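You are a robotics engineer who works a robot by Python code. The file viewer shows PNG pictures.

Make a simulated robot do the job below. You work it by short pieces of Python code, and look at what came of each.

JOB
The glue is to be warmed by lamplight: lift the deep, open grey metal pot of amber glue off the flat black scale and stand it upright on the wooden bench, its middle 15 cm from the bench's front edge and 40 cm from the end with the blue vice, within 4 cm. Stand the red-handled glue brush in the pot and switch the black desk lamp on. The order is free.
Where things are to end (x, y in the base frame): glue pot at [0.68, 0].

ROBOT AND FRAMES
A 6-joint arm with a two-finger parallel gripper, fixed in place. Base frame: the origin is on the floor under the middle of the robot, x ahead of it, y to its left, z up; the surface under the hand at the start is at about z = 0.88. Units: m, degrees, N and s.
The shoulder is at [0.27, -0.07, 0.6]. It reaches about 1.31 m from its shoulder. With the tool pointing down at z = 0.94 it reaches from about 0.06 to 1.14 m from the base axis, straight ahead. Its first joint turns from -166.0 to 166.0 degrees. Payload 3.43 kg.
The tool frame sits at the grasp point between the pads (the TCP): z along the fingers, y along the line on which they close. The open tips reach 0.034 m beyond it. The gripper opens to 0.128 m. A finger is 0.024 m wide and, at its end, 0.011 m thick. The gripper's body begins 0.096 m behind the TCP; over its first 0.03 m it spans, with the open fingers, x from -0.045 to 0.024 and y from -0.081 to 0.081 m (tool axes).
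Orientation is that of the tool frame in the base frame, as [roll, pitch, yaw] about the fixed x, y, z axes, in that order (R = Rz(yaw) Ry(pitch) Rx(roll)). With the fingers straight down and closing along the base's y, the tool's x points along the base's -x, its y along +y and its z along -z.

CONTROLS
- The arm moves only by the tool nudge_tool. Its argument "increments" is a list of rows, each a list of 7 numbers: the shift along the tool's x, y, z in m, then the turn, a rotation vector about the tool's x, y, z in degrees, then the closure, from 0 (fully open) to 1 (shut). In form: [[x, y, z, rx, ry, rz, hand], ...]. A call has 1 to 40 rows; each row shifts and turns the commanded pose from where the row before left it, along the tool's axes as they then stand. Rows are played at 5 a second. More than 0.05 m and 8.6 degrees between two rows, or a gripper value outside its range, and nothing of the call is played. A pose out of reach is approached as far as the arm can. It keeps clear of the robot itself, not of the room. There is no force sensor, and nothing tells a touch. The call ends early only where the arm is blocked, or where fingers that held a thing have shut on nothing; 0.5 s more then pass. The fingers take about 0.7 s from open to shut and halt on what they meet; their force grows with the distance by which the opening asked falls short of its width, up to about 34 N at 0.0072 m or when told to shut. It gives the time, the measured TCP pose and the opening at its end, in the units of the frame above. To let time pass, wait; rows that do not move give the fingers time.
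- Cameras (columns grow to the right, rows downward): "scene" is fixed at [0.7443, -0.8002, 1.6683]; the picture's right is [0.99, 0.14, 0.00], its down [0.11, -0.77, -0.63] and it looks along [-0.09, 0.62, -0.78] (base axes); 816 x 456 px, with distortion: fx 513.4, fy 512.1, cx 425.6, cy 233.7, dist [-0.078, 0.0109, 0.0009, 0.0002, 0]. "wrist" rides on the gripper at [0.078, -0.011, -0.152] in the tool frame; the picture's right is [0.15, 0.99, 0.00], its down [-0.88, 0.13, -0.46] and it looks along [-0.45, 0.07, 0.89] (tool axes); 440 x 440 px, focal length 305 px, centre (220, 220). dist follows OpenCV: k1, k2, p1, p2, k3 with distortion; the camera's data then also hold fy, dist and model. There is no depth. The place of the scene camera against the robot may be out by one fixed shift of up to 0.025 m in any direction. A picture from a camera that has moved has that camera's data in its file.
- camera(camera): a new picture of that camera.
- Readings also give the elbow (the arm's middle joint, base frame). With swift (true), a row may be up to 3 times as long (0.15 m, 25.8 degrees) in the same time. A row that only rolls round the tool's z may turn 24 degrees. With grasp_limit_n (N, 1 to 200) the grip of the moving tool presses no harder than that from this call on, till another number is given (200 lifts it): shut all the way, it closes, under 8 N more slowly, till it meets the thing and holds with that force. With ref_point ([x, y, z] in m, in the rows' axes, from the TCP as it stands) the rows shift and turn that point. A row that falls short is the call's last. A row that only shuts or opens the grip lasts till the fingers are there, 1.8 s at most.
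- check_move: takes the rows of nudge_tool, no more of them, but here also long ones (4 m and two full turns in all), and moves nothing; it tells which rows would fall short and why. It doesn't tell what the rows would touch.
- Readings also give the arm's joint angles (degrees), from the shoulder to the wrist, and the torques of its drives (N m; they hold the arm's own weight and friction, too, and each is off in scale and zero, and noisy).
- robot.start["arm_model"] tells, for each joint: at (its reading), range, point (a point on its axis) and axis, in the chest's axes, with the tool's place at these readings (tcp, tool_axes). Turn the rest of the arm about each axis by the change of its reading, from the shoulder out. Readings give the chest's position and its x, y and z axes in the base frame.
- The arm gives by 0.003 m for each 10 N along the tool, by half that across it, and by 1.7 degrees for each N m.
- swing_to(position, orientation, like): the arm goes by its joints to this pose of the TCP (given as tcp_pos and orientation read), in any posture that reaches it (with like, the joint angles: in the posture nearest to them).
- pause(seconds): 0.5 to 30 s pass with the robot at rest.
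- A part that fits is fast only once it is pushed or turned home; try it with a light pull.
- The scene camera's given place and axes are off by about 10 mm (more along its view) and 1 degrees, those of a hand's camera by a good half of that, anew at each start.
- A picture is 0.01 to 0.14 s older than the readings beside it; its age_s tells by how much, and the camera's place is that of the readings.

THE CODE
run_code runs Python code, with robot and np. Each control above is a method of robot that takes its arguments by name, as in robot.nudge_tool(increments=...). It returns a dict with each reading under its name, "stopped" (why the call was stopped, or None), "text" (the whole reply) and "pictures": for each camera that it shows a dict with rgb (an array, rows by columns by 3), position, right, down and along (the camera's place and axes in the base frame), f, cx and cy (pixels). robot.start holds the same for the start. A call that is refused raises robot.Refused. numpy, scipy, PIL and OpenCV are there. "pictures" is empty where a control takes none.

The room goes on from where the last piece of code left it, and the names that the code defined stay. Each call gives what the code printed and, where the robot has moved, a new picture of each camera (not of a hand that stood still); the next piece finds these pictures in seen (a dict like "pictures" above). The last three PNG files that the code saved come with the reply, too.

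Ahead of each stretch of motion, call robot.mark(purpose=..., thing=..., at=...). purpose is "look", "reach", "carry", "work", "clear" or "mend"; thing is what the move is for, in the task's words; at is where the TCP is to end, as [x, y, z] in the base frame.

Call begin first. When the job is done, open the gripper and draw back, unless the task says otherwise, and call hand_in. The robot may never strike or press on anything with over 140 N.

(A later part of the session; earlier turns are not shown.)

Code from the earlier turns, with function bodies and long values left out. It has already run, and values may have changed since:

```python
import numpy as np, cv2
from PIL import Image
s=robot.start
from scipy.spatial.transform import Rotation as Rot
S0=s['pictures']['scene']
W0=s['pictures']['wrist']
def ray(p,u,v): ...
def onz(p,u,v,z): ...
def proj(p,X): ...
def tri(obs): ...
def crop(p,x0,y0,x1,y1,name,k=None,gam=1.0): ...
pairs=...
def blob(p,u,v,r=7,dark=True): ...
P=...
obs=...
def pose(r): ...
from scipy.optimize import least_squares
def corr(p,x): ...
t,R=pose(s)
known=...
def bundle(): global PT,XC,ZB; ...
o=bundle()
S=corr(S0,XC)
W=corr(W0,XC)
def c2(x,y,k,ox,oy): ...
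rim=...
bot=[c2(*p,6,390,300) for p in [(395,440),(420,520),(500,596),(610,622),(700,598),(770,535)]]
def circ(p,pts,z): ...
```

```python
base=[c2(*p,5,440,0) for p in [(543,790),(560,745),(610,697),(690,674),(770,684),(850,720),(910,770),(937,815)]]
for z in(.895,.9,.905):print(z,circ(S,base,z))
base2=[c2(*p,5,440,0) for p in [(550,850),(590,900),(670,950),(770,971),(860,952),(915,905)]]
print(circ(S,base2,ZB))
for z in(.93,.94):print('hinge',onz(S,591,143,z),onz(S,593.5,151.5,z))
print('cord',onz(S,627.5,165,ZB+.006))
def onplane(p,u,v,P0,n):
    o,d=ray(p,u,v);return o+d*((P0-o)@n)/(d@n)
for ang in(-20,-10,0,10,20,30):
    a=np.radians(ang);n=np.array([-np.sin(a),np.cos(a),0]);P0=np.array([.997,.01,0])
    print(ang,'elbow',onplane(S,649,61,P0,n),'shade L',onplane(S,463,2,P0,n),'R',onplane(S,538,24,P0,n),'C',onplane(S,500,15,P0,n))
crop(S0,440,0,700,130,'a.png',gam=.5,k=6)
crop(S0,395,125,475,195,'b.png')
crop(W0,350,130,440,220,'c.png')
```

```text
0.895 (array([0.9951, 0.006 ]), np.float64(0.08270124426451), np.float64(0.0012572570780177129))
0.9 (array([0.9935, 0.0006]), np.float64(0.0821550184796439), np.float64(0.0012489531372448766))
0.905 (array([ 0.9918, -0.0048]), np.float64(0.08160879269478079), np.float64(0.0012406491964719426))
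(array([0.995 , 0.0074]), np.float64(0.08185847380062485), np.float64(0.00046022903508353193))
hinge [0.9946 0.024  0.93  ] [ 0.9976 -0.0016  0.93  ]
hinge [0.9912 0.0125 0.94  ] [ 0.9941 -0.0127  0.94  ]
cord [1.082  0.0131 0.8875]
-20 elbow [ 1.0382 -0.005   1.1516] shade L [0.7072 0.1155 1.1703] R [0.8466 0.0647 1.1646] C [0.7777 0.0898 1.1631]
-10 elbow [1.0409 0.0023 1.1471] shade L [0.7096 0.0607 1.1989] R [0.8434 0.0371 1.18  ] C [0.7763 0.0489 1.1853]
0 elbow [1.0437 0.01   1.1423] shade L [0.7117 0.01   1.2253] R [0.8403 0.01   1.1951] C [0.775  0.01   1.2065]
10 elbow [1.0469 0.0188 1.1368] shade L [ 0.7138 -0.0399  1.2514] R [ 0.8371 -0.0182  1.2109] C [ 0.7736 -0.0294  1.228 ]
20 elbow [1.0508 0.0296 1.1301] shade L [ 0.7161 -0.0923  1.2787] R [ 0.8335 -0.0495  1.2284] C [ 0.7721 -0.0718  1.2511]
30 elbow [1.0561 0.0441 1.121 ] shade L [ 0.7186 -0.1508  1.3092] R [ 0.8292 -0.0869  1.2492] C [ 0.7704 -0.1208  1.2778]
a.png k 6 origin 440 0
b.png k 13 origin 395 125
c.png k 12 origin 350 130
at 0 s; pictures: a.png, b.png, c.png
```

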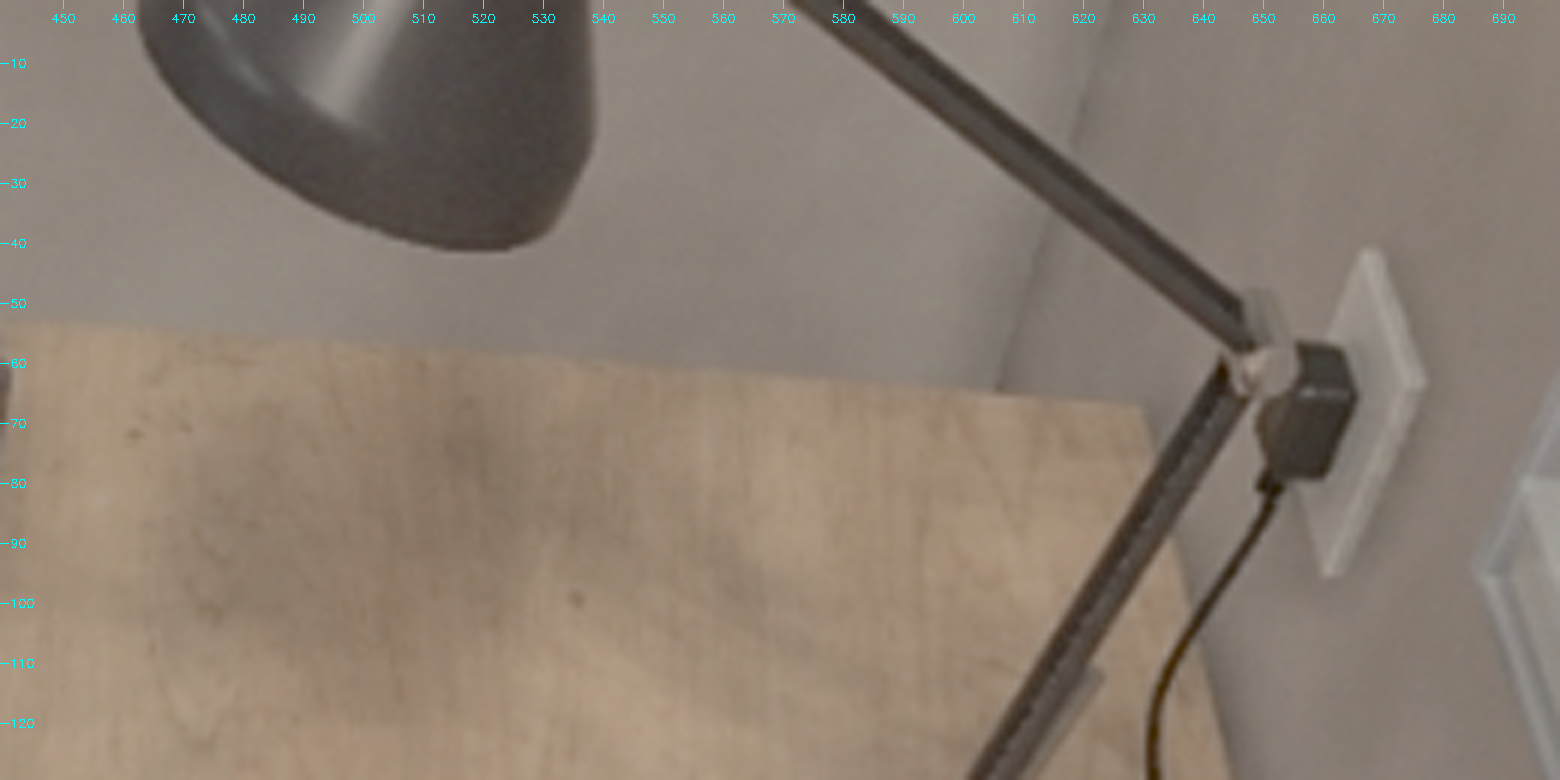

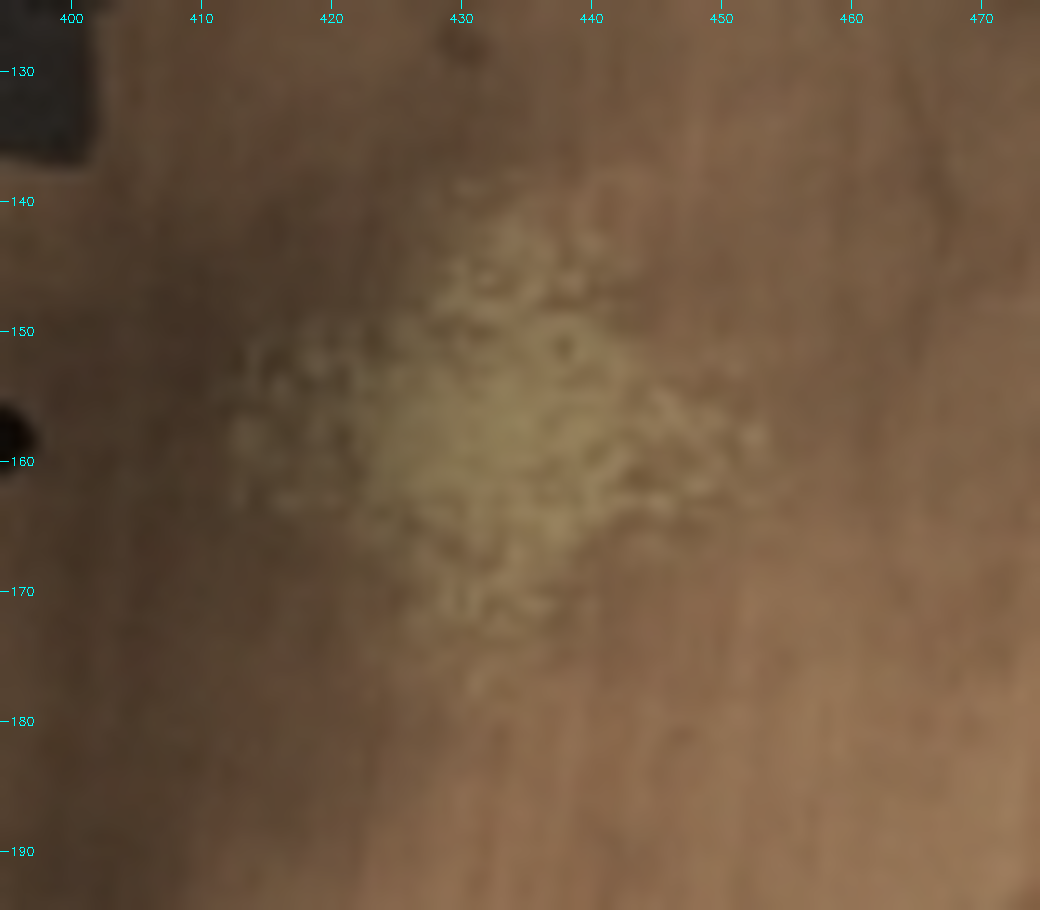

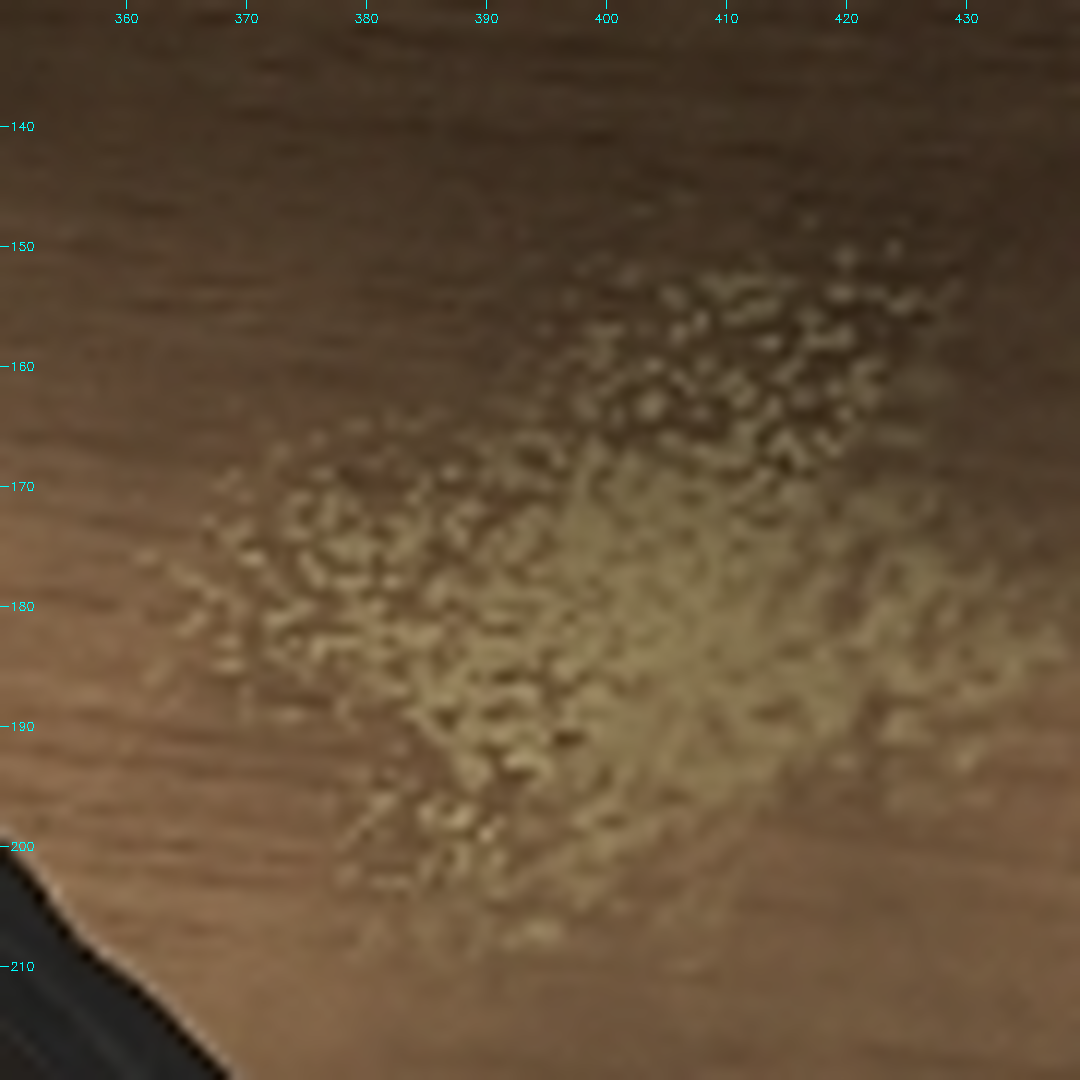

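```python
from scipy.interpolate import CubicSpline, PchipInterpolator
from scipy.spatial.transform import Slerp
AM=s['arm_model'];CH=np.array(s['chest position']);Q0=np.array(AM['at'])
def fk(q):
    T=np.eye(4);Ts=[]
    for i in range(7):
        a=np.array(AM['axis'][i]);p=np.array(AM['point'][i])+CH
        M=np.eye(4);M[:3,:3]=Rot.from_rotvec(a*np.radians(q[i]-Q0[i])).as_matrix();M[:3,3]=p-M[:3,:3]@p
        T=T@M;Ts.append(T)
    pts=[(Ts[i]@np.r_[np.array(AM['point'][i])+CH,1])[:3] for i in range(7)]
    return (T@np.r_[np.array(AM['tcp'])+CH,1])[:3],T[:3,:3]@np.array(AM['tool_axes']).T,pts
idx=[0,1,3,4,5,6]
def ik(t,R,q0):
    def f(x):
        q=np.zeros(7);q[idx]=x;a,B,_=fk(q)
        return np.r_[a-t,.3*Rot.from_matrix(B.T@R).as_rotvec()]
    o=least_squares(f,np.array(q0)[idx]);q=np.zeros(7);q[idx]=o.x;return q
def ori(az,tilt,roll=0):
    return (Rot.from_euler('z',az,degrees=True)*Rot.from_euler('y',-tilt,degrees=True)).as_matrix()@np.diag([-1.,1,-1])@Rot.from_euler('z',roll,degrees=True).as_matrix()
def seg(a,b,r,n=12): return [(np.array(a)+(np.array(b)-np.array(a))*u,r) for u in np.linspace(0,1,n)]
def lamp_model():
    L=[]
    for c in ([.775,.01,1.205],[.774,-.03,1.226]):
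        c=np.array(c);ax=np.array([.38,0,.925]);e1=np.array([.925,0,-.38]);e2=np.array([0,1,0])
        for h,r in((0,.066),(.025,.066),(.07,.045),(.13,.03)):
            for a in np.linspace(0,2*np.pi,24):L.append((c+ax*h+r*(e1*np.cos(a)+e2*np.sin(a)),0))
        L+=seg([1.045,.014,1.14],c+ax*.12,.012,25)
    L+=seg([.997,.01,.93],[1.045,.014,1.14],.015,25)+seg([.997,.01,.905],[.997,.01,.93],.017,3)
    return np.array([l[0] for l in L]),np.array([l[1] for l in L])
LP,LR=lamp_model()
def clear(t,R,q):
    _,_,p=fk(q)
    parts={'fore':seg(p[3],p[4],.065,4)+seg(p[4],p[5],.055),'wrist':seg(p[5],t-R[:,2]*.16,.06,5),
     'body':[(t+R@[x,y,z],.005) for x in(-.05,-.01,.03) for y in(-.081,-.04,0,.04,.081) for z in(-.096,-.125,-.155)],'cam':[(t+R@[.085,-.011,-.165],.03)]}
    return {k:round(min((np.linalg.norm(LP-c,axis=1)-LR-r).min() for c,r in v),3) for k,v in parts.items()}
def path(way,v=.2,w=35,t0=None,nmin=3):
    """way: list of (pos,R,closure); smooth, eased rows from the commanded pose"""
    st=CMD if t0 is None else t0
    Wp=[st]+[(np.array(a,float),b,c) for a,b,c in way]
    d=[max(np.linalg.norm(b[0]-a[0])/v,np.degrees(Rot.from_matrix(a[1].T@b[1]).magnitude())/w,1e-3) for a,b in zip(Wp,Wp[1:])]
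    T=np.r_[0,np.cumsum(d)]
    ramp=min(.6,T[-1]);n=max(nmin,int(np.ceil((T[-1]+ramp)/.2)))
    tt=np.linspace(0,T[-1]+ramp,2001);vel=np.minimum(1,np.minimum(tt,tt[-1]-tt)/ramp);cs=np.cumsum(vel);cs=cs/cs[-1]*T[-1]
    u=np.interp(np.arange(1,n+1)/n*tt[-1],tt,cs);u[-1]=T[-1]
    Pp=PchipInterpolator(T,[a[0] for a in Wp])(u)
    Rm=Rot.from_matrix(Wp[len(Wp)//2][1])
    rv=PchipInterpolator(T,[(Rm.inv()*Rot.from_matrix(a[1])).as_rotvec() for a in Wp])(u)
    Rs=(Rm*Rot.from_rotvec(rv)).as_matrix();G=np.interp(u,T,[a[2] for a in Wp])
    return list(zip(Pp,Rs,G))
def rows_of(ps,t0=None):
    a=CMD if t0 is None else t0;rows=[]
    for b in ps:
        rows.append([*map(float,a[1].T@(b[0]-a[0])),*map(float,Rot.from_matrix(a[1].T@b[1]).as_rotvec(degrees=True)),float(b[2])]);a=b
    return rows
def audit(ps,q=None,every=3):
    q=np.array(LAST['joint angles']) if q is None else q
    for i,(t,R,g) in enumerate(ps):
        q=ik(t,R,q)
        if i%every==0 or i==len(ps)-1:print(i,t.round(3),q[idx].round(0),{k:float(x) for k,x in clear(t,R,q).items()})
    return q
def go(ps,**kw):
    global CMD,LAST
    r=robot.nudge_tool(increments=rows_of(ps),**kw);LAST=r;CMD=ps[-1]
    t,R=pose(r);print(r['text']);print('stopped',r['stopped'],'err',t-CMD[0],Rot.from_matrix(R@CMD[1].T).as_rotvec(degrees=True))
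    return r
LAST=s;CMD=(*pose(s),0.)
POT=np.array([.805,-.487,.948])
Rg=ori(-30,30)
p1=path([(POT-Rg[:,2]*.10,Rg,0)]);q=audit(p1)
print(robot.check_move(increments=rows_of(p1))['text'])
p2=path([(POT+[0,0,.035],Rg,1),([.73,-.22,1.0],ori(-12,30),1),([.68,0,.965],ori(0,30),1),([.68,0,.93],ori(0,30),1)],t0=(POT,Rg,1));q=audit(p2,q)
print('lamp')
for az,ti,ro in[(60,35,0),(80,40,0),(70,45,0),(80,40,60),(90,45,0)]:
    R=ori(az,ti,ro);t=np.array([.966,-.04,.905])-R[:,2]*.034;qq=ik(t,R,q);print(az,ti,ro,qq.round(0),clear(t,R,qq))
print('brush')
for az,ti,t in[(71,-20,[.63,-.3,.918]),(71,0,[.63,-.3,.918]),(30,60,[.73,.03,1.13]),(45,60,[.72,.04,1.13]),(71,60,[.69,.05,1.13]),(20,60,[.75,.03,1.04])]:
    R=ori(az,ti);t=np.array(t);qq=ik(t,R,q);print(az,ti,qq.round(0),clear(t,R,qq))
```

```text
0 [ 0.631 -0.29   1.154] [ 32.  -6.  73.   0. 113. -31.] {'fore': 0.214, 'wrist': 0.183, 'body': 0.133, 'cam': 0.271}
3 [ 0.675 -0.348  1.114] [ 36.  -5.  78.   3.  97. -25.] {'fore': 0.226, 'wrist': 0.21, 'body': 0.176, 'cam': 0.276}
6 [ 0.734 -0.426  1.06 ] [ 40.  -4.  85.   5.  75. -16.] {'fore': 0.235, 'wrist': 0.251, 'body': 0.23, 'cam': 0.298}
9 [ 0.762 -0.462  1.035] [ 41.  -2.  89.   6.  64. -12.] {'fore': 0.24, 'wrist': 0.264, 'body': 0.257, 'cam': 0.314}
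every row is in reach
0 [ 0.805 -0.487  0.956] [ 40.   2.  93.   6.  55. -12.] {'fore': 0.238, 'wrist': 0.281, 'body': 0.304, 'cam': 0.35}
3 [ 0.798 -0.465  0.991] [ 39.   0.  91.   6.  59. -12.] {'fore': 0.229, 'wrist': 0.26, 'body': 0.271, 'cam': 0.323}
6 [ 0.763 -0.341  0.998] [ 31.  -9. 100.   7.  61. -13.] {'fore': 0.178, 'wrist': 0.174, 'body': 0.167, 'cam': 0.254}
9 [ 0.726 -0.206  1.   ] [ 19. -18. 106.   4.  62.  -8.] {'fore': 0.112, 'wrist': 0.105, 'body': 0.087, 'cam': 0.211}
12 [ 0.694 -0.064  0.989] [ -3. -23. 111.  -3.  62.   7.] {'fore': 0.097, 'wrist': 0.087, 'body': 0.091, 'cam': 0.204}
15 [0.68  0.    0.959] [-14. -24. 115.  -8.  60.  16.] {'fore': 0.114, 'wrist': 0.106, 'body': 0.126, 'cam': 0.226}
17 [0.68 0.   0.93] [-14. -25. 119.  -8.  57.  17.] {'fore': 0.125, 'wrist': 0.12, 'body': 0.152, 'cam': 0.246}
lamp
60 35 0 [ 10.   9.   0.  89.  35.  73. -78.] {'fore': np.float64(0.04), 'wrist': np.float64(0.083), 'body': np.float64(0.088), 'cam': np.float64(0.207)}
80 40 0 [ 13.  15.   0.  83.  40.  86. -97.] {'fore': np.float64(0.062), 'wrist': np.float64(0.117), 'body': np.float64(0.086), 'cam': np.float64(0.208)}
70 45 0 [ 14.  12.   0.  89.  46.  79. -94.] {'fore': np.float64(0.078), 'wrist': np.float64(0.132), 'body': np.float64(0.104), 'cam': np.float64(0.217)}
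80 40 60 [ 13.  15.   0.  83.  40.  86. -37.] {'fore': np.float64(0.062), 'wrist': np.float64(0.117), 'body': np.float64(0.067), 'cam': np.float64(0.194)}
90 45 0 [  14.   19.    0.   79.   44.   94. -105.] {'fore': np.float64(0.075), 'wrist': np.float64(0.122), 'body': np.float64(0.089), 'cam': np.float64(0.209)}
brush
71 -20 [ 21. -12.   0. 109. -20.  83. -89.] {'fore': np.float64(0.123), 'wrist': np.float64(0.118), 'body': np.float64(0.222), 'cam': np.float64(0.264)}
71 0 [  33.  -11.    0.  106.    0.   85. -104.] {'fore': np.float64(0.195), 'wrist': np.float64(0.19), 'body': np.float64(0.239), 'cam': np.float64(0.328)}
30 60 [  2. -25.   0. 107.  37.  49. -43.] {'fore': np.float64(0.121), 'wrist': np.float64(0.051), 'body': np.float64(0.02), 'cam': np.float64(0.148)}
45 60 [  8. -23.   0. 105.  51.  64. -63.] {'fore': np.float64(0.107), 'wrist': np.float64(0.042), 'body': np.float64(0.008), 'cam': np.float64(0.139)}
71 60 [ 14. -17.   0. 101.  60.  88. -82.] {'fore': np.float64(0.082), 'wrist': np.float64(0.026), 'body': np.float64(0.006), 'cam': np.float64(0.119)}
20 60 [ -5. -26.   0. 118.  25.  32. -29.] {'fore': np.float64(0.131), 'wrist': np.float64(0.086), 'body': np.float64(0.084), 'cam': np.float64(0.199)}
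at 0 s; pictures: scene, wrist
```

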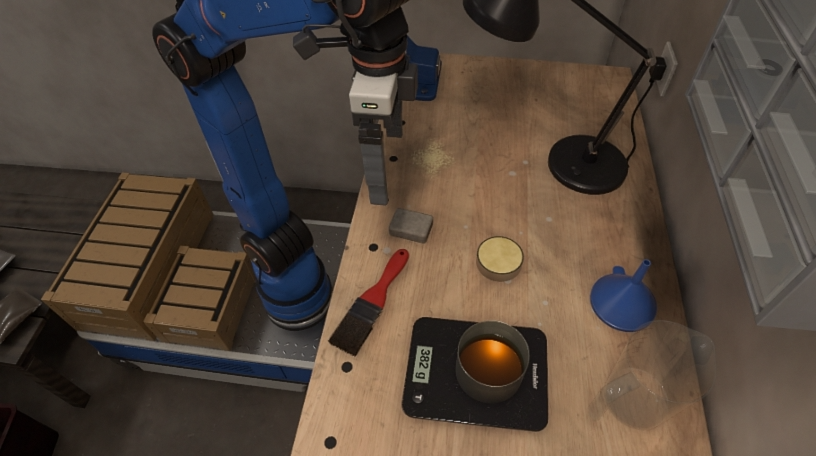

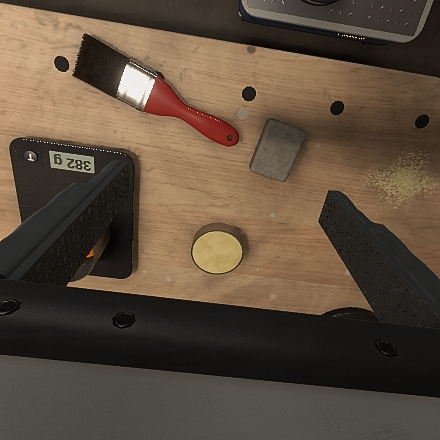

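```python
robot.mark(purpose='reach',thing='glue pot',at=POT.tolist())
r=go(p1);print(r['pictures'].keys())
```

```text
time_s: 3.0
tcp_pos: [0.7626, -0.4622, 1.039]
orientation: [-179.8, 30.0, 150.2]
gripper_width: 0.1282
joint angles: [40.5, -2.4, 0.0, 87.6, 5.6, 65.2, -11.7]
joint torques: [2.05, -19.4, -0.03, -17.57, 0.15, -0.76, 0.07]
elbow: [0.2837, -0.0829, 1.1733]
joints allow a turn about the tool's z of: [180.0, -160.0]
chest position: [0.2718, -0.0013, 0.5985]
chest axes: [[1.0, 0.0, -0.0014], [0.0, 1.0, 0.0013], [0.0014, -0.0013, 1.0]]
stopped None err [ 0.0009 -0.0002  0.0044] [-0.1502  0.0863  0.1   ]
dict_keys([])
at 3 s; pictures: scene, wrist
```

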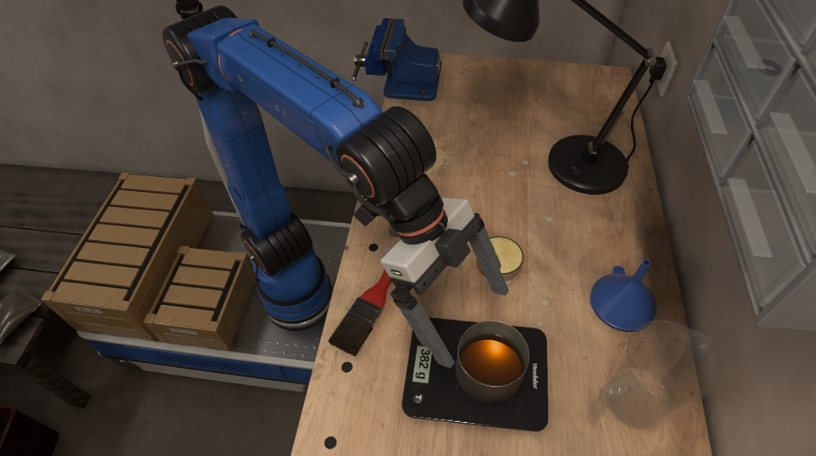

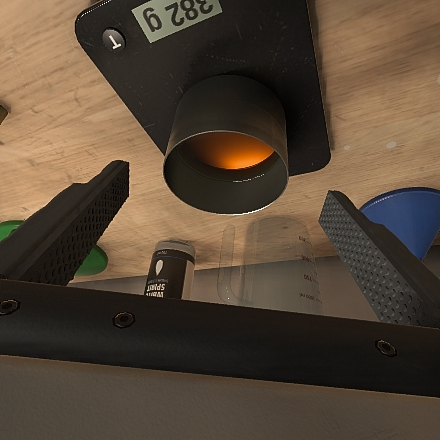

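```python
W1=seen['wrist'];S1=seen['scene'];R1=LAST
Wc=corr(W1,XC)
for n in('spotc','spote'):
    uv=proj(Wc,[*PT[n],ZB])[0];b=blob(W1,*uv,7,False);print(n,uv,b)
t,R=pose(LAST)
for sy,yy in((-1,.0641),(-1,.073),(1,.0641),(1,.073)):
    for xx in(-.012,.012):print(sy,yy,xx,proj(S,t+R@[xx,sy*yy,.034]))
print(proj(Wc,[.7021,-.5394,.9014]))
crop(W1,150,60,310,225,'a.png',gam=.6,k=6);crop(S1,420,260,530,380,'b.png',gam=.6)
```

```text
spotc [393.305  144.4278] [390.9512 144.3977]
spote [348.2764 147.1825] [346.4508 147.2055]
-1 0.0641 -0.012 [[456.6417 364.5393]]
-1 0.0641 0.012 [[443.4883 359.5395]]
-1 0.073 -0.012 [[452.7642 369.666 ]]
-1 0.073 0.012 [[439.6251 364.5087]]
1 0.0641 -0.012 [[507.4096 297.0446]]
1 0.0641 0.012 [[494.2225 293.9724]]
1 0.073 -0.012 [[510.6068 292.7707]]
1 0.073 0.012 [[497.4275 289.811 ]]
[[112.7817  37.516 ]]
a.png k 6 origin 150 60
b.png k 9 origin 420 260
at 3 s; pictures: a.png, b.png
```

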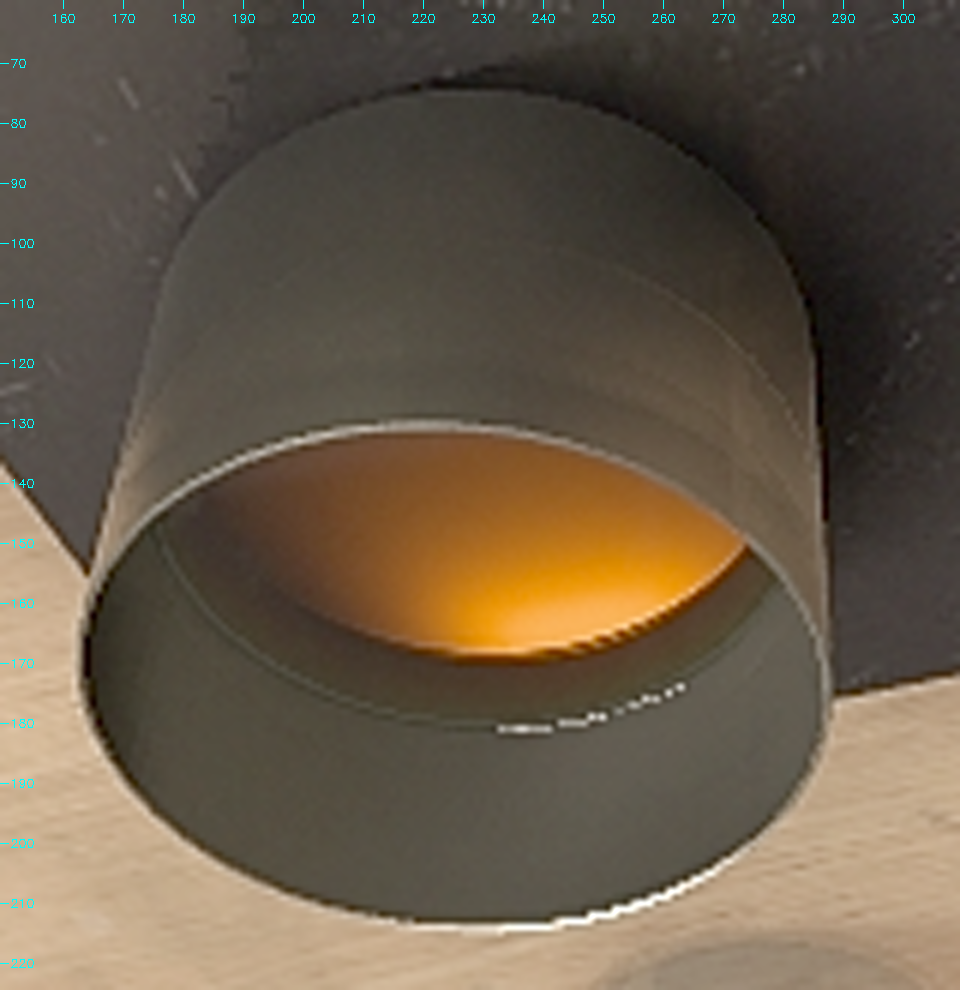

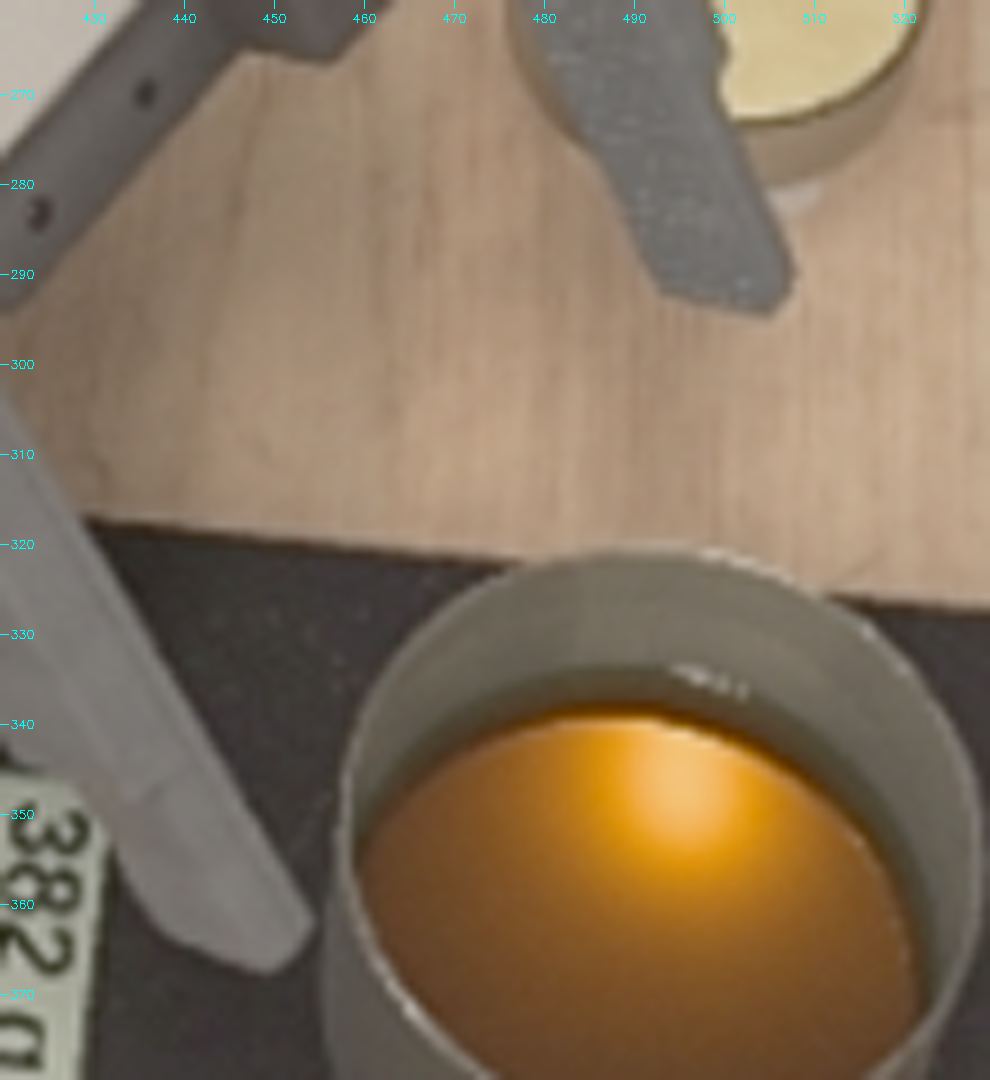

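```python
obs+=[('spotc',W1,np.array([390.95,144.4])),('spote',W1,np.array([346.45,147.2]))]
known+=[(S0,t+R@[-.012,-.0641,.034],(454.5,362),1.),(S0,t+R@[-.012,.0641,.034],(505.5,295),1.),(S0,t+R@[.012,.0641,.034],(492.7,292),1.)]
o=bundle();S=corr(S0,XC);W=corr(W0,XC);Wc=corr(W1,XC)
rimw=[c2(*p,6,150,60) for p in [(81,660),(100,585),(180,495),(300,441),(420,425),(560,442),(680,492),(780,573),(828,690),(800,785),(700,882),(600,918),(490,929),(360,915),(230,865),(130,780)]]
botw=[c2(*p,6,150,60) for p in [(200,212),(280,140),(370,100),(470,88),(570,102),(670,145),(750,215),(795,280)]]
for z in(.965,.97,.975,.98):print('rim',z,circ(S,rim,z),circ(Wc,rimw,z))
for z in(.895,.9,.905):print('bot',z,circ(S,bot,z),circ(Wc,botw,z))
print('T',tri([(S,417.5,396.5),(W,30.5,156.3),(Wc,113,41)]))
```

```text
scene [ 0.0023  0.0148 -0.0016] [-1.5695  0.6106  0.8495] wrist [-0.0046  0.0017  0.0031] [ 0.009  -0.1475  0.0487] zb 0.877171560581612 rms 0.41854205021449753 max 1.8261706384321668
rim 0.965 (array([ 0.8089, -0.4876]), np.float64(0.05161999090970978), np.float64(0.0006293417057036606)) (array([ 0.8087, -0.4878]), np.float64(0.05114733357536421), np.float64(0.00029419649777235576))
rim 0.97 (array([ 0.8084, -0.4899]), np.float64(0.05124872534115931), np.float64(0.0006248153022297015)) (array([ 0.8035, -0.4853]), np.float64(0.049622417247287054), np.float64(0.0002854252674509549))
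rim 0.975 (array([ 0.808 , -0.4922]), np.float64(0.0508774597726091), np.float64(0.0006202888987556855)) (array([ 0.7983, -0.4828]), np.float64(0.04809750091920996), np.float64(0.0002766540371295215))
rim 0.98 (array([ 0.8076, -0.4946]), np.float64(0.050506194204058545), np.float64(0.0006157624952817234)) (array([ 0.7931, -0.4804]), np.float64(0.04657258459113291), np.float64(0.00026788280680810334))
bot 0.895 (array([ 0.8082, -0.4877]), np.float64(0.05221489234661814), np.float64(0.0002847913594991905)) (array([ 0.8106, -0.4892]), np.float64(0.05242347648350794), np.float64(0.00021869326024700168))
bot 0.9 (array([ 0.8078, -0.4898]), np.float64(0.05187370309277425), np.float64(0.00028293043923145067)) (array([ 0.8068, -0.4874]), np.float64(0.05132077790096434), np.float64(0.0002140931695191216))
bot 0.905 (array([ 0.8074, -0.4919]), np.float64(0.05153251383894932), np.float64(0.00028106951896361205)) (array([ 0.8031, -0.4857]), np.float64(0.05021807931839319), np.float64(0.00020949307879139983))
T (array([ 0.7037, -0.5426,  0.8981]), [np.float64(0.00040697314934460887), np.float64(0.0005943431736745071), np.float64(0.0009026603967010713)])
at 3 s; pictures: none, as the robot has not moved
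```

```python
def sync():
    global CMD
    CMD=(*pose(LAST),CMD[2])
sync()
POT=np.array([.8088,-.4878,.943])
ps=path([(POT,Rg,0)],v=.12)
ps+=[(POT,Rg,1.)]
r=go(ps,grasp_limit_n=28)
```

```text
time_s: 6.0
tcp_pos: [0.8097, -0.4871, 0.9435]
orientation: [179.8, 30.0, 150.0]
gripper_width: 0.1036
joint angles: [39.6, 2.0, 0.0, 94.0, 6.1, 54.3, -11.9]
joint torques: [1.71, -24.79, -0.28, -18.35, -0.02, -0.56, 0.2]
elbow: [0.3226, -0.1086, 1.1713]
joints allow a turn about the tool's z of: [180.0, -160.0]
chest position: [0.2719, -0.0014, 0.5985]
chest axes: [[1.0, 0.0, -0.0015], [0.0, 1.0, 0.0015], [0.0015, -0.0015, 1.0]]
stopped None err [0.0009 0.0007 0.0005] [ 0.15   -0.0866  0.1   ]
at 6 s; pictures: scene, wrist
```

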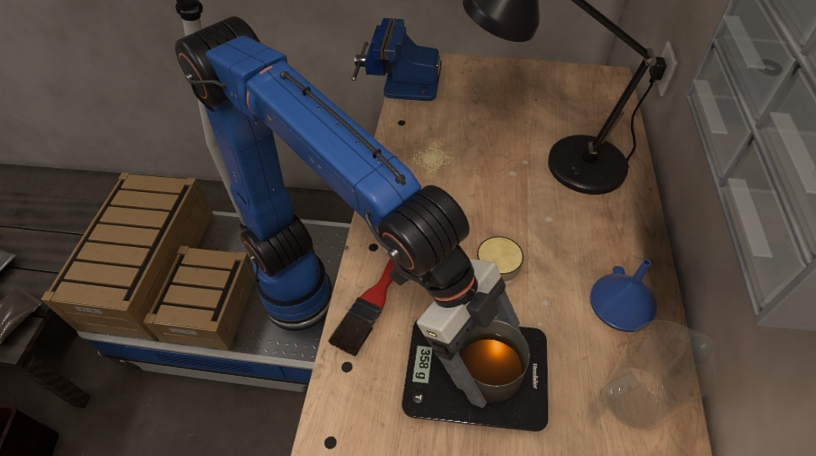

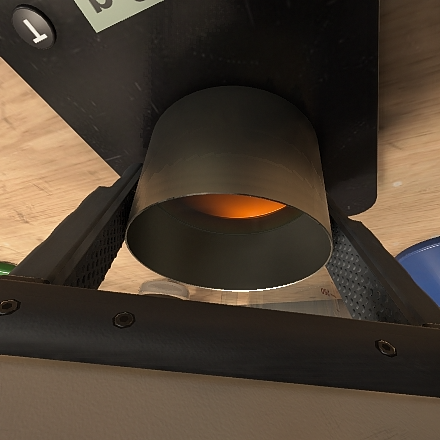

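```python
W2=seen['wrist'];S2=seen['scene'];R2=LAST
robot.mark(purpose='carry',thing='glue pot',at=[.68,0,.924])
ps=path([(POT+[-.002,.005,.035],Rg,1),([.785,-.40,.997],ori(-25,30),1),([.71,-.11,.992],ori(-6,30),1),([.681,-.006,.96],ori(0,30),1),([.68,0,.938],ori(0,30),1)],v=.15)
print(len(ps));r=go(ps)
```

```text
22
time_s: 10.8
tcp_pos: [0.6803, 0.001, 0.9362]
orientation: [-180.0, 30.3, 179.9]
gripper_width: 0.1035
joint angles: [-14.5, -24.7, 0.0, 118.1, -8.7, 57.3, 17.2]
joint torques: [2.06, -1.17, -0.09, -20.6, -0.21, -1.29, 0.13]
elbow: [0.0772, -0.121, 1.1397]
joints allow a turn about the tool's z of: [150.0, -190.0]
chest position: [0.2717, -0.0009, 0.5986]
chest axes: [[1.0, 0.0, -0.0012], [0.0, 1.0, 0.0007], [0.0012, -0.0007, 1.0]]
stopped None err [ 0.0003  0.001  -0.0018] [-0.0003 -0.3    -0.1   ]
at 11 s; pictures: scene, wrist
```

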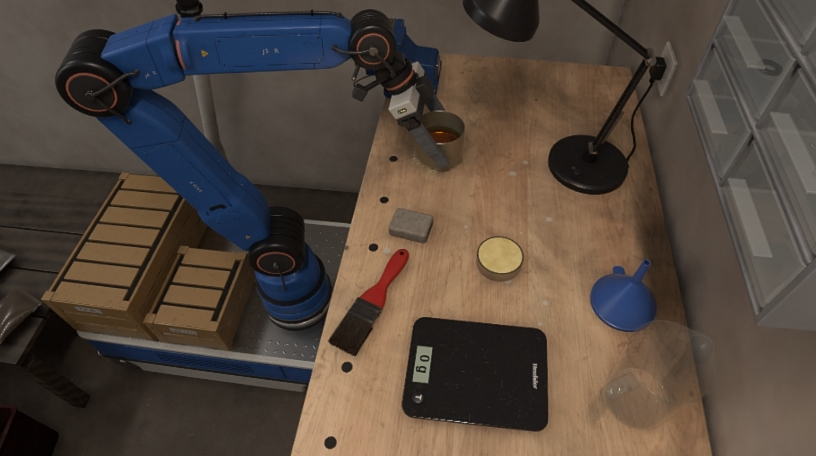

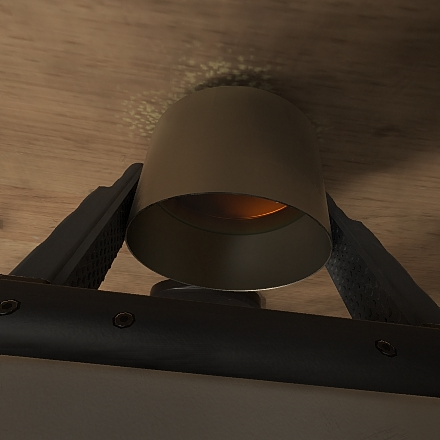

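```python
W3=seen['wrist'];S3=seen['scene'];R3=LAST
r=go(path([([.68,0,.9235],ori(0,30),1)],v=.03))
```

```text
time_s: 11.9
tcp_pos: [0.679, 0.0024, 0.9254]
orientation: [179.9, 30.1, -180.0]
gripper_width: 0.1035
joint angles: [-14.4, -24.7, 0.0, 119.3, -8.6, 56.3, 17.3]
joint torques: [2.23, 1.89, 0.23, -14.93, 0.08, -0.9, -0.03]
elbow: [0.0788, -0.1198, 1.1394]
joints allow a turn about the tool's z of: [150.0, -190.0]
chest position: [0.2716, -0.0009, 0.5986]
chest axes: [[1.0, 0.0, -0.001], [0.0, 1.0, 0.0007], [0.001, -0.0007, 1.0]]
stopped None err [-0.001   0.0024  0.0019] [ 0.0866 -0.1     0.0501]
at 12 s; pictures: scene, wrist
```

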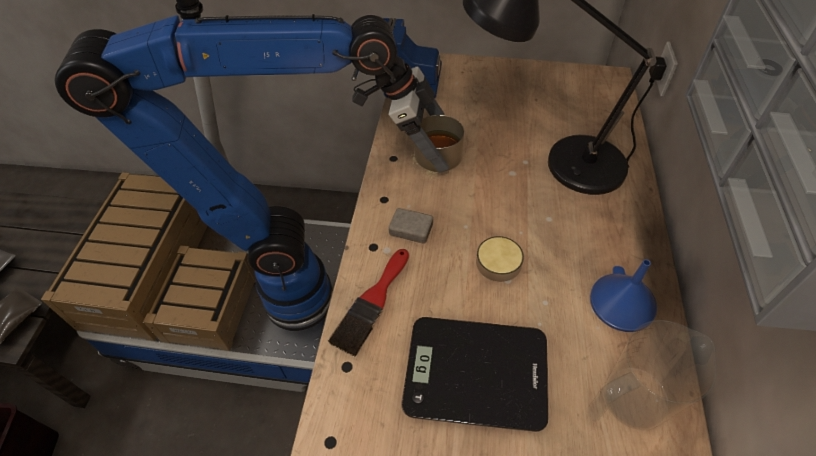

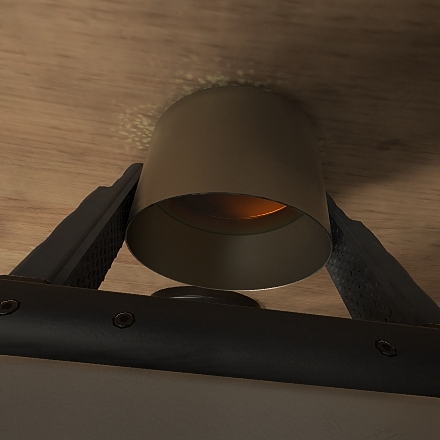

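```python
def redmask(p,th=1.9):
    im=p['rgb'].astype(float);m=((im[...,0]>th*im[...,1])&(im[...,0]>th*im[...,2])&(im[...,0]>45)&(im[...,1]<1.5*im[...,2]+8)).astype(np.uint8)
    m=cv2.morphologyEx(m,cv2.MORPH_CLOSE,np.ones((3,3),np.uint8))
    n,l,st,_=cv2.connectedComponentsWithStats(m);k=1+st[1:,4].argmax();return (l==k).astype(np.uint8)
def outline(p,z):
    c=cv2.findContours(redmask(p),cv2.RETR_EXTERNAL,cv2.CHAIN_APPROX_NONE)[0][0][:,0]
    return np.array([onz(p,*a,z) for a in c])
zc=.8855
tip=(onz(W,*c2(213,84,2.5,0,0),zc)+onz(W,*c2(182,190,2.5,0,0),zc))/2;end=onz(W,*c2(598,353,2.5,0,0),zc)
u=(end-tip)/np.linalg.norm(end-tip);nn=np.cross([0,0,1],u);print(tip,end,np.linalg.norm(end-tip),np.degrees(np.arctan2(u[1],u[0])))
for p in(W,S):
    O=outline(p,zc)-tip;a=O@u;b=O@nn
    print([(round(x,3),round(float(b[abs(a-x)<.003].min()),4),round(float(b[abs(a-x)<.003].max()),4)) for x in np.arange(.10,.222,.01).tolist()],a.min(),a.max())
AZ=np.degrees(np.arctan2(u[1],u[0]));Rb=ori(AZ,-15)
G=tip+u*.188
BT=G-Rb[:,2]*.03;BT[2]=.8785+.0015+.034*np.cos(np.radians(15))+.012*np.sin(np.radians(15));print(BT)
P0=np.array([.68,0,.9235]);Ro=ori(0,30)
pc=[(P0,Ro,0.)]
ps=path([(P0-Ro[:,2]*.085,Ro,0),([.632,-.05,1.025],ori(10,24),.05),(BT-Rb[:,2]*.11+[0,.03,0],ori(AZ-4,-12),.5),(BT-Rb[:,2]*.07,Rb,.55)],t0=pc[0],v=.2,w=35)
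q=audit(ps);print(len(ps),robot.check_move(increments=rows_of(pc+ps))['text'])
```

```text
[ 0.5697 -0.4745  0.8855] [ 0.6437 -0.2623  0.8855] 0.22479094418811868 70.76704790804521
[(0.1, -0.0232, 0.0226), (0.11, -0.0201, 0.0208), (0.12, -0.0175, 0.0168), (0.13, -0.0126, 0.0127), (0.14, -0.0105, 0.0092), (0.15, -0.0109, 0.0095), (0.16, -0.0125, 0.011), (0.17, -0.014, 0.0125), (0.18, -0.0151, 0.0134), (0.19, -0.0162, 0.0144), (0.2, -0.016, 0.0139), (0.21, -0.0145, 0.0126), (0.22, -0.0088, 0.007)] 0.09303153084573607 0.22197566670881205
[(0.1, -0.0222, 0.0229), (0.11, -0.0199, 0.0203), (0.12, -0.0167, 0.018), (0.13, -0.0124, 0.0132), (0.14, -0.0096, 0.0093), (0.15, -0.0105, 0.0096), (0.16, -0.0129, 0.0116), (0.17, -0.0137, 0.0135), (0.18, -0.0156, 0.0145), (0.19, -0.0154, 0.0144), (0.2, -0.0156, 0.0137), (0.21, -0.0138, 0.0136), (0.22, -0.0097, 0.0084)] 0.09533408150757483 0.22323612501178772
[ 0.6341 -0.2897  0.9159]
0 [0.675 0.    0.931] [-14. -25. 119.  -8.  57.  17.] {'fore': 0.129, 'wrist': 0.124, 'body': 0.153, 'cam': 0.249}
3 [ 0.636 -0.003  1.004] [-15. -28. 112.  -8.  67.  16.] {'fore': 0.148, 'wrist': 0.12, 'body': 0.125, 'cam': 0.235}
6 [ 0.633 -0.085  1.025] [  7. -23. 104.   6.  82. -27.] {'fore': 0.113, 'wrist': 0.095, 'body': 0.104, 'cam': 0.21}
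9 [ 0.637 -0.138  1.025] [ 12. -17.  99.   2.  92. -51.] {'fore': 0.084, 'wrist': 0.072, 'body': 0.09, 'cam': 0.191}
12 [ 0.642 -0.19   1.023] [ 14. -13.  96.  -7.  97. -72.] {'fore': 0.066, 'wrist': 0.061, 'body': 0.092, 'cam': 0.183}
15 [ 0.642 -0.253  1.006] [ 18. -11.  97. -14.  95. -88.] {'fore': 0.082, 'wrist': 0.077, 'body': 0.132, 'cam': 0.211}
17 [ 0.64  -0.273  0.984] [ 20. -12. 100. -15.  91. -91.] {'fore': 0.095, 'wrist': 0.09, 'body': 0.158, 'cam': 0.229}
18 every row is in reach
at 12 s; pictures: scene, wrist
```

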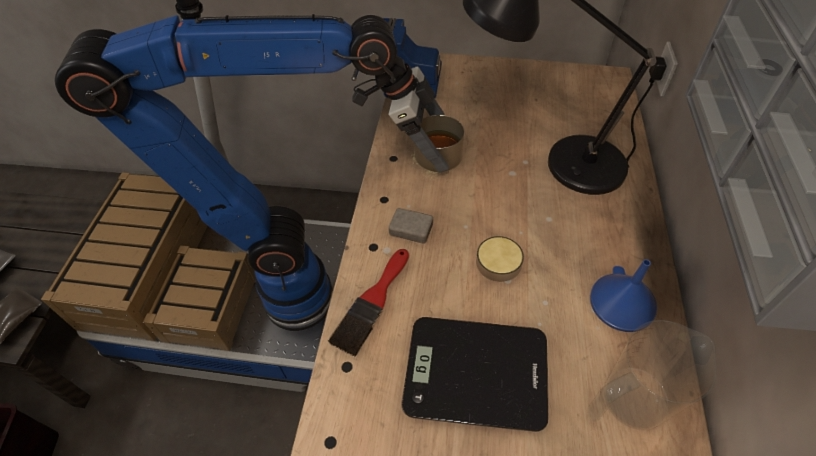

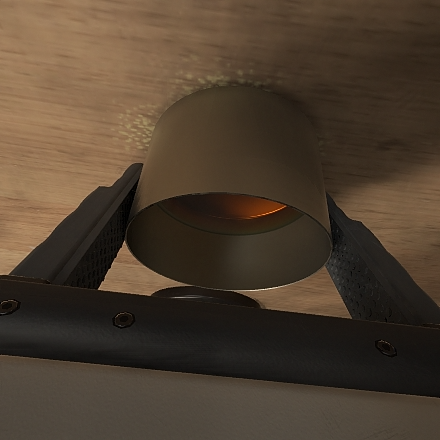

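```python
A=P0-Ro[:,2]*.095
robot.mark(purpose='clear',thing='glue pot',at=A.tolist())
r=go(pc+path([(A,Ro,0)],t0=pc[0],v=.16))
c=robot.camera(camera='wrist');W4=c['pictures']['wrist'];R4=LAST
robot.mark(purpose='reach',thing='glue brush',at=BT.tolist())
ps=path([([.625,-.12,1.02],ori(25,16),.1),(BT-Rb[:,2]*.10+[0,.012,0],ori(AZ-5,-12),.5),(BT-Rb[:,2]*.065,Rb,.55)],v=.2,w=37)
print(min(min(clear(t,R,ik(t,R,q)).values()) for t,R,g in ps))
r=go(ps)
Image.fromarray(W4['rgb']).resize((880,880),Image.LANCZOS).save('a.png')
```

```text
time_s: 14.2
tcp_pos: [0.6325, 0.0015, 1.0046]
orientation: [179.8, 30.1, 179.9]
gripper_width: 0.1274
joint angles: [-17.0, -28.5, 0.0, 112.2, -9.1, 67.6, 18.4]
joint torques: [1.83, 4.06, -0.11, -17.33, -0.12, -0.68, 0.13]
elbow: [0.0486, -0.1367, 1.1231]
joints allow a turn about the tool's z of: [150.0, -190.0]
chest position: [0.2716, -0.001, 0.5986]
chest axes: [[1.0, 0.0, -0.001], [0.0, 1.0, 0.0008], [0.001, -0.0008, 1.0]]
stopped None err [-0.      0.0015 -0.0012] [ 0.173  -0.1002  0.0002]
0.083
time_s: 17.7
tcp_pos: [0.64, -0.2726, 0.9762]
orientation: [-179.7, -15.0, -109.4]
gripper_width: 0.0586
joint angles: [19.8, -11.9, 0.0, 101.0, -15.0, 90.5, -90.6]
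joint torques: [1.17, -10.77, -0.01, -17.36, -0.41, -0.2, 0.17]
elbow: [0.2001, -0.0459, 1.1708]
joints allow a turn about the tool's z of: [260.0, -80.0]
chest position: [0.2718, -0.001, 0.5985]
chest axes: [[1.0, 0.0, -0.0013], [0.0, 1.0, 0.0009], [0.0013, -0.0009, 1.0]]
stopped None err [ 0.0003  0.0012 -0.0025] [-0.0959 -0.2735 -0.0894]
at 18 s; pictures: scene, wrist, a.png
```

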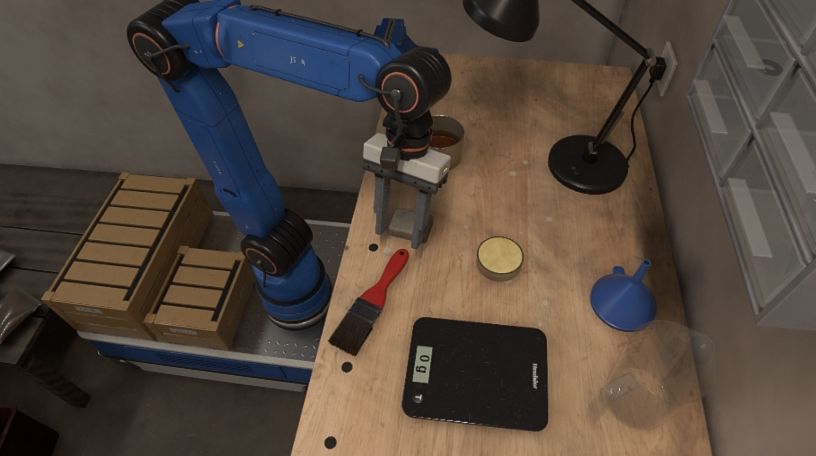

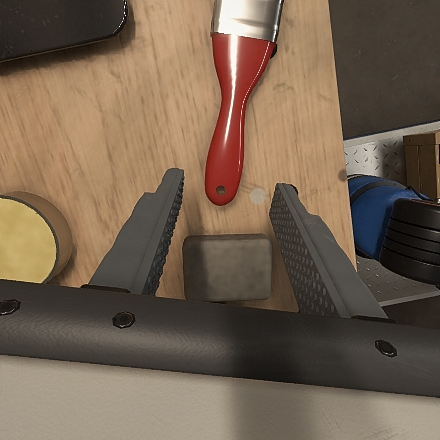

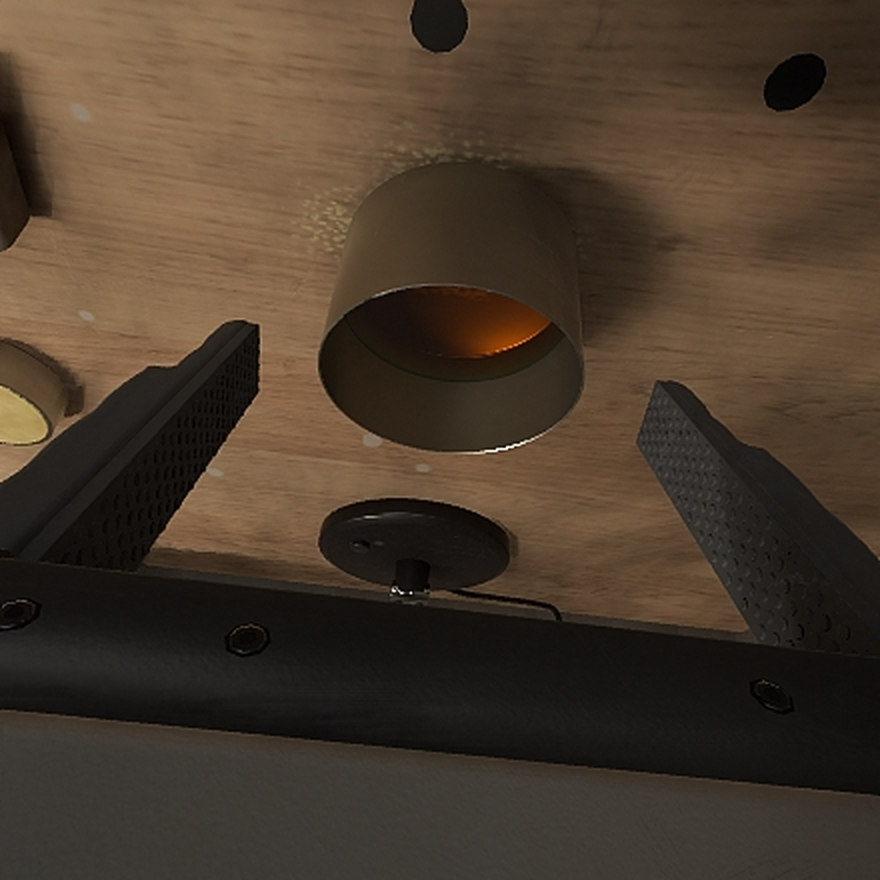

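```python
W5=seen['wrist'];S5=seen['scene'];R5=LAST
new=[('h5',W4,(219.5,11),1,18),('h6',W4,(397.5,41),1,22),('h6',S3,(401.5,122.5),1,7),('spotd',W4,(43,158),0,7),('spotb',W4,(108,235.7),0,5),('sf',W4,(211,234),0,6),('sf',S0,(525.3,162),0,5),('sg',W4,(186,220),0,5),('sg',S0,(512,173.3),0,6),('spot',W5,(257,196),0,13)]
for n,p,uv,d,rr in new:
    b=blob(p,*uv,rr,d);print(n,uv,b, proj(corr(p,XC),[*PT[n],ZB]) if n in PT else '')
    if n=='h5':b=np.array([219.5,11.3])
    obs.append((n,p,b))
o=bundle();S=corr(S0,XC);W=corr(W0,XC);C5=corr(W5,XC);C4=corr(W4,XC);print(PT)
print('hole',tri([(S,401.4,252.8),(W,229,137.4),(C5,220.5,189)]))
for zc in(.884,.888):
  for p in(W,S,C5):
    O=outline(p,zc)-tip;a=O@u;b=O@nn
    print(zc,[(round(x,3),round(float(b[abs(a-x)<.003].min()),4),round(float(b[abs(a-x)<.003].max()),4)) for x in (.1,.14,.19)],a.min().round(4),a.max().round(4))
crop(W5,170,0,310,215,'a.png');crop(W4,150,235,270,310,'b.png',gam=.45,k=12)
```

```text
h5 (219.5, 11) [219.168   11.5406] [[220.9304   8.8128]]
h6 (397.5, 41) [396.9342  40.6643] 
h6 (401.5, 122.5) [404.6307 121.6882] 
spotd (43, 158) [ 42.8974 157.5047] [[ 43.7153 156.9268]]
spotb (108, 235.7) [106.2565 235.1224] [[107.8509 235.5626]]
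sf (211, 234) [210.8974 233.6193] 
sf (525.3, 162) [525.0802 161.8574] 
sg (186, 220) [185.7573 219.5677] 
sg (512, 173.3) [511.9783 172.9367] 
spot (257, 196) [257.552  195.7008] [[257.4876 197.3354]]
scene [ 0.0048  0.014  -0.0013] [-1.6363  0.4271  0.8657] wrist [-0.004   0.002   0.0031] [ 0.0533 -0.3088  0.0934] zb 0.878119259073607 rms 0.6412365157815225 max 4.012341303015319
{'h1': array([ 0.5822, -0.5005]), 'h3': array([ 0.5824, -0.2604]), 'h5': array([ 0.5837, -0.02  ]), 'h6': array([0.5835, 0.1001]), 'sf': array([0.8666, 0.0017]), 'sg': array([ 0.8385, -0.035 ]), 'spot': array([ 0.6086, -0.2648]), 'spotb': array([ 0.9119, -0.1536]), 'spotc': array([ 0.9011, -0.3441]), 'spotd': array([ 0.7513, -0.1909]), 'spote': array([ 0.8907, -0.387 ])}
hole (array([ 0.6393, -0.2783,  0.8934]), [np.float64(0.00016882681687407794), np.float64(0.0008018081251444691), np.float64(0.0008092234064530651)])
0.884 [(0.1, -0.0236, 0.0224), (0.14, -0.0109, 0.0089), (0.19, -0.0167, 0.0139)] 0.0922 0.2217
0.884 [(0.1, -0.0214, 0.0239), (0.14, -0.0092, 0.0102), (0.19, -0.0149, 0.0153)] 0.0957 0.2236
0.884 [(0.1, -0.0223, 0.0235), (0.14, -0.0103, 0.0097), (0.19, -0.0162, 0.0144)] 0.0894 0.2224
0.888 [(0.1, -0.0227, 0.0228), (0.14, -0.0102, 0.0095), (0.19, -0.0158, 0.0145)] 0.0928 0.2211
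0.888 [(0.1, -0.0227, 0.0223), (0.14, -0.0108, 0.0092), (0.19, -0.0165, 0.0143)] 0.0938 0.2212
0.888 [(0.1, -0.0231, 0.0233), (0.14, -0.0103, 0.0094), (0.19, -0.0161, 0.014)] 0.0908 0.2217
a.png k 5 origin 170 0
b.png k 12 origin 150 235
at 18 s; pictures: a.png, b.png
```

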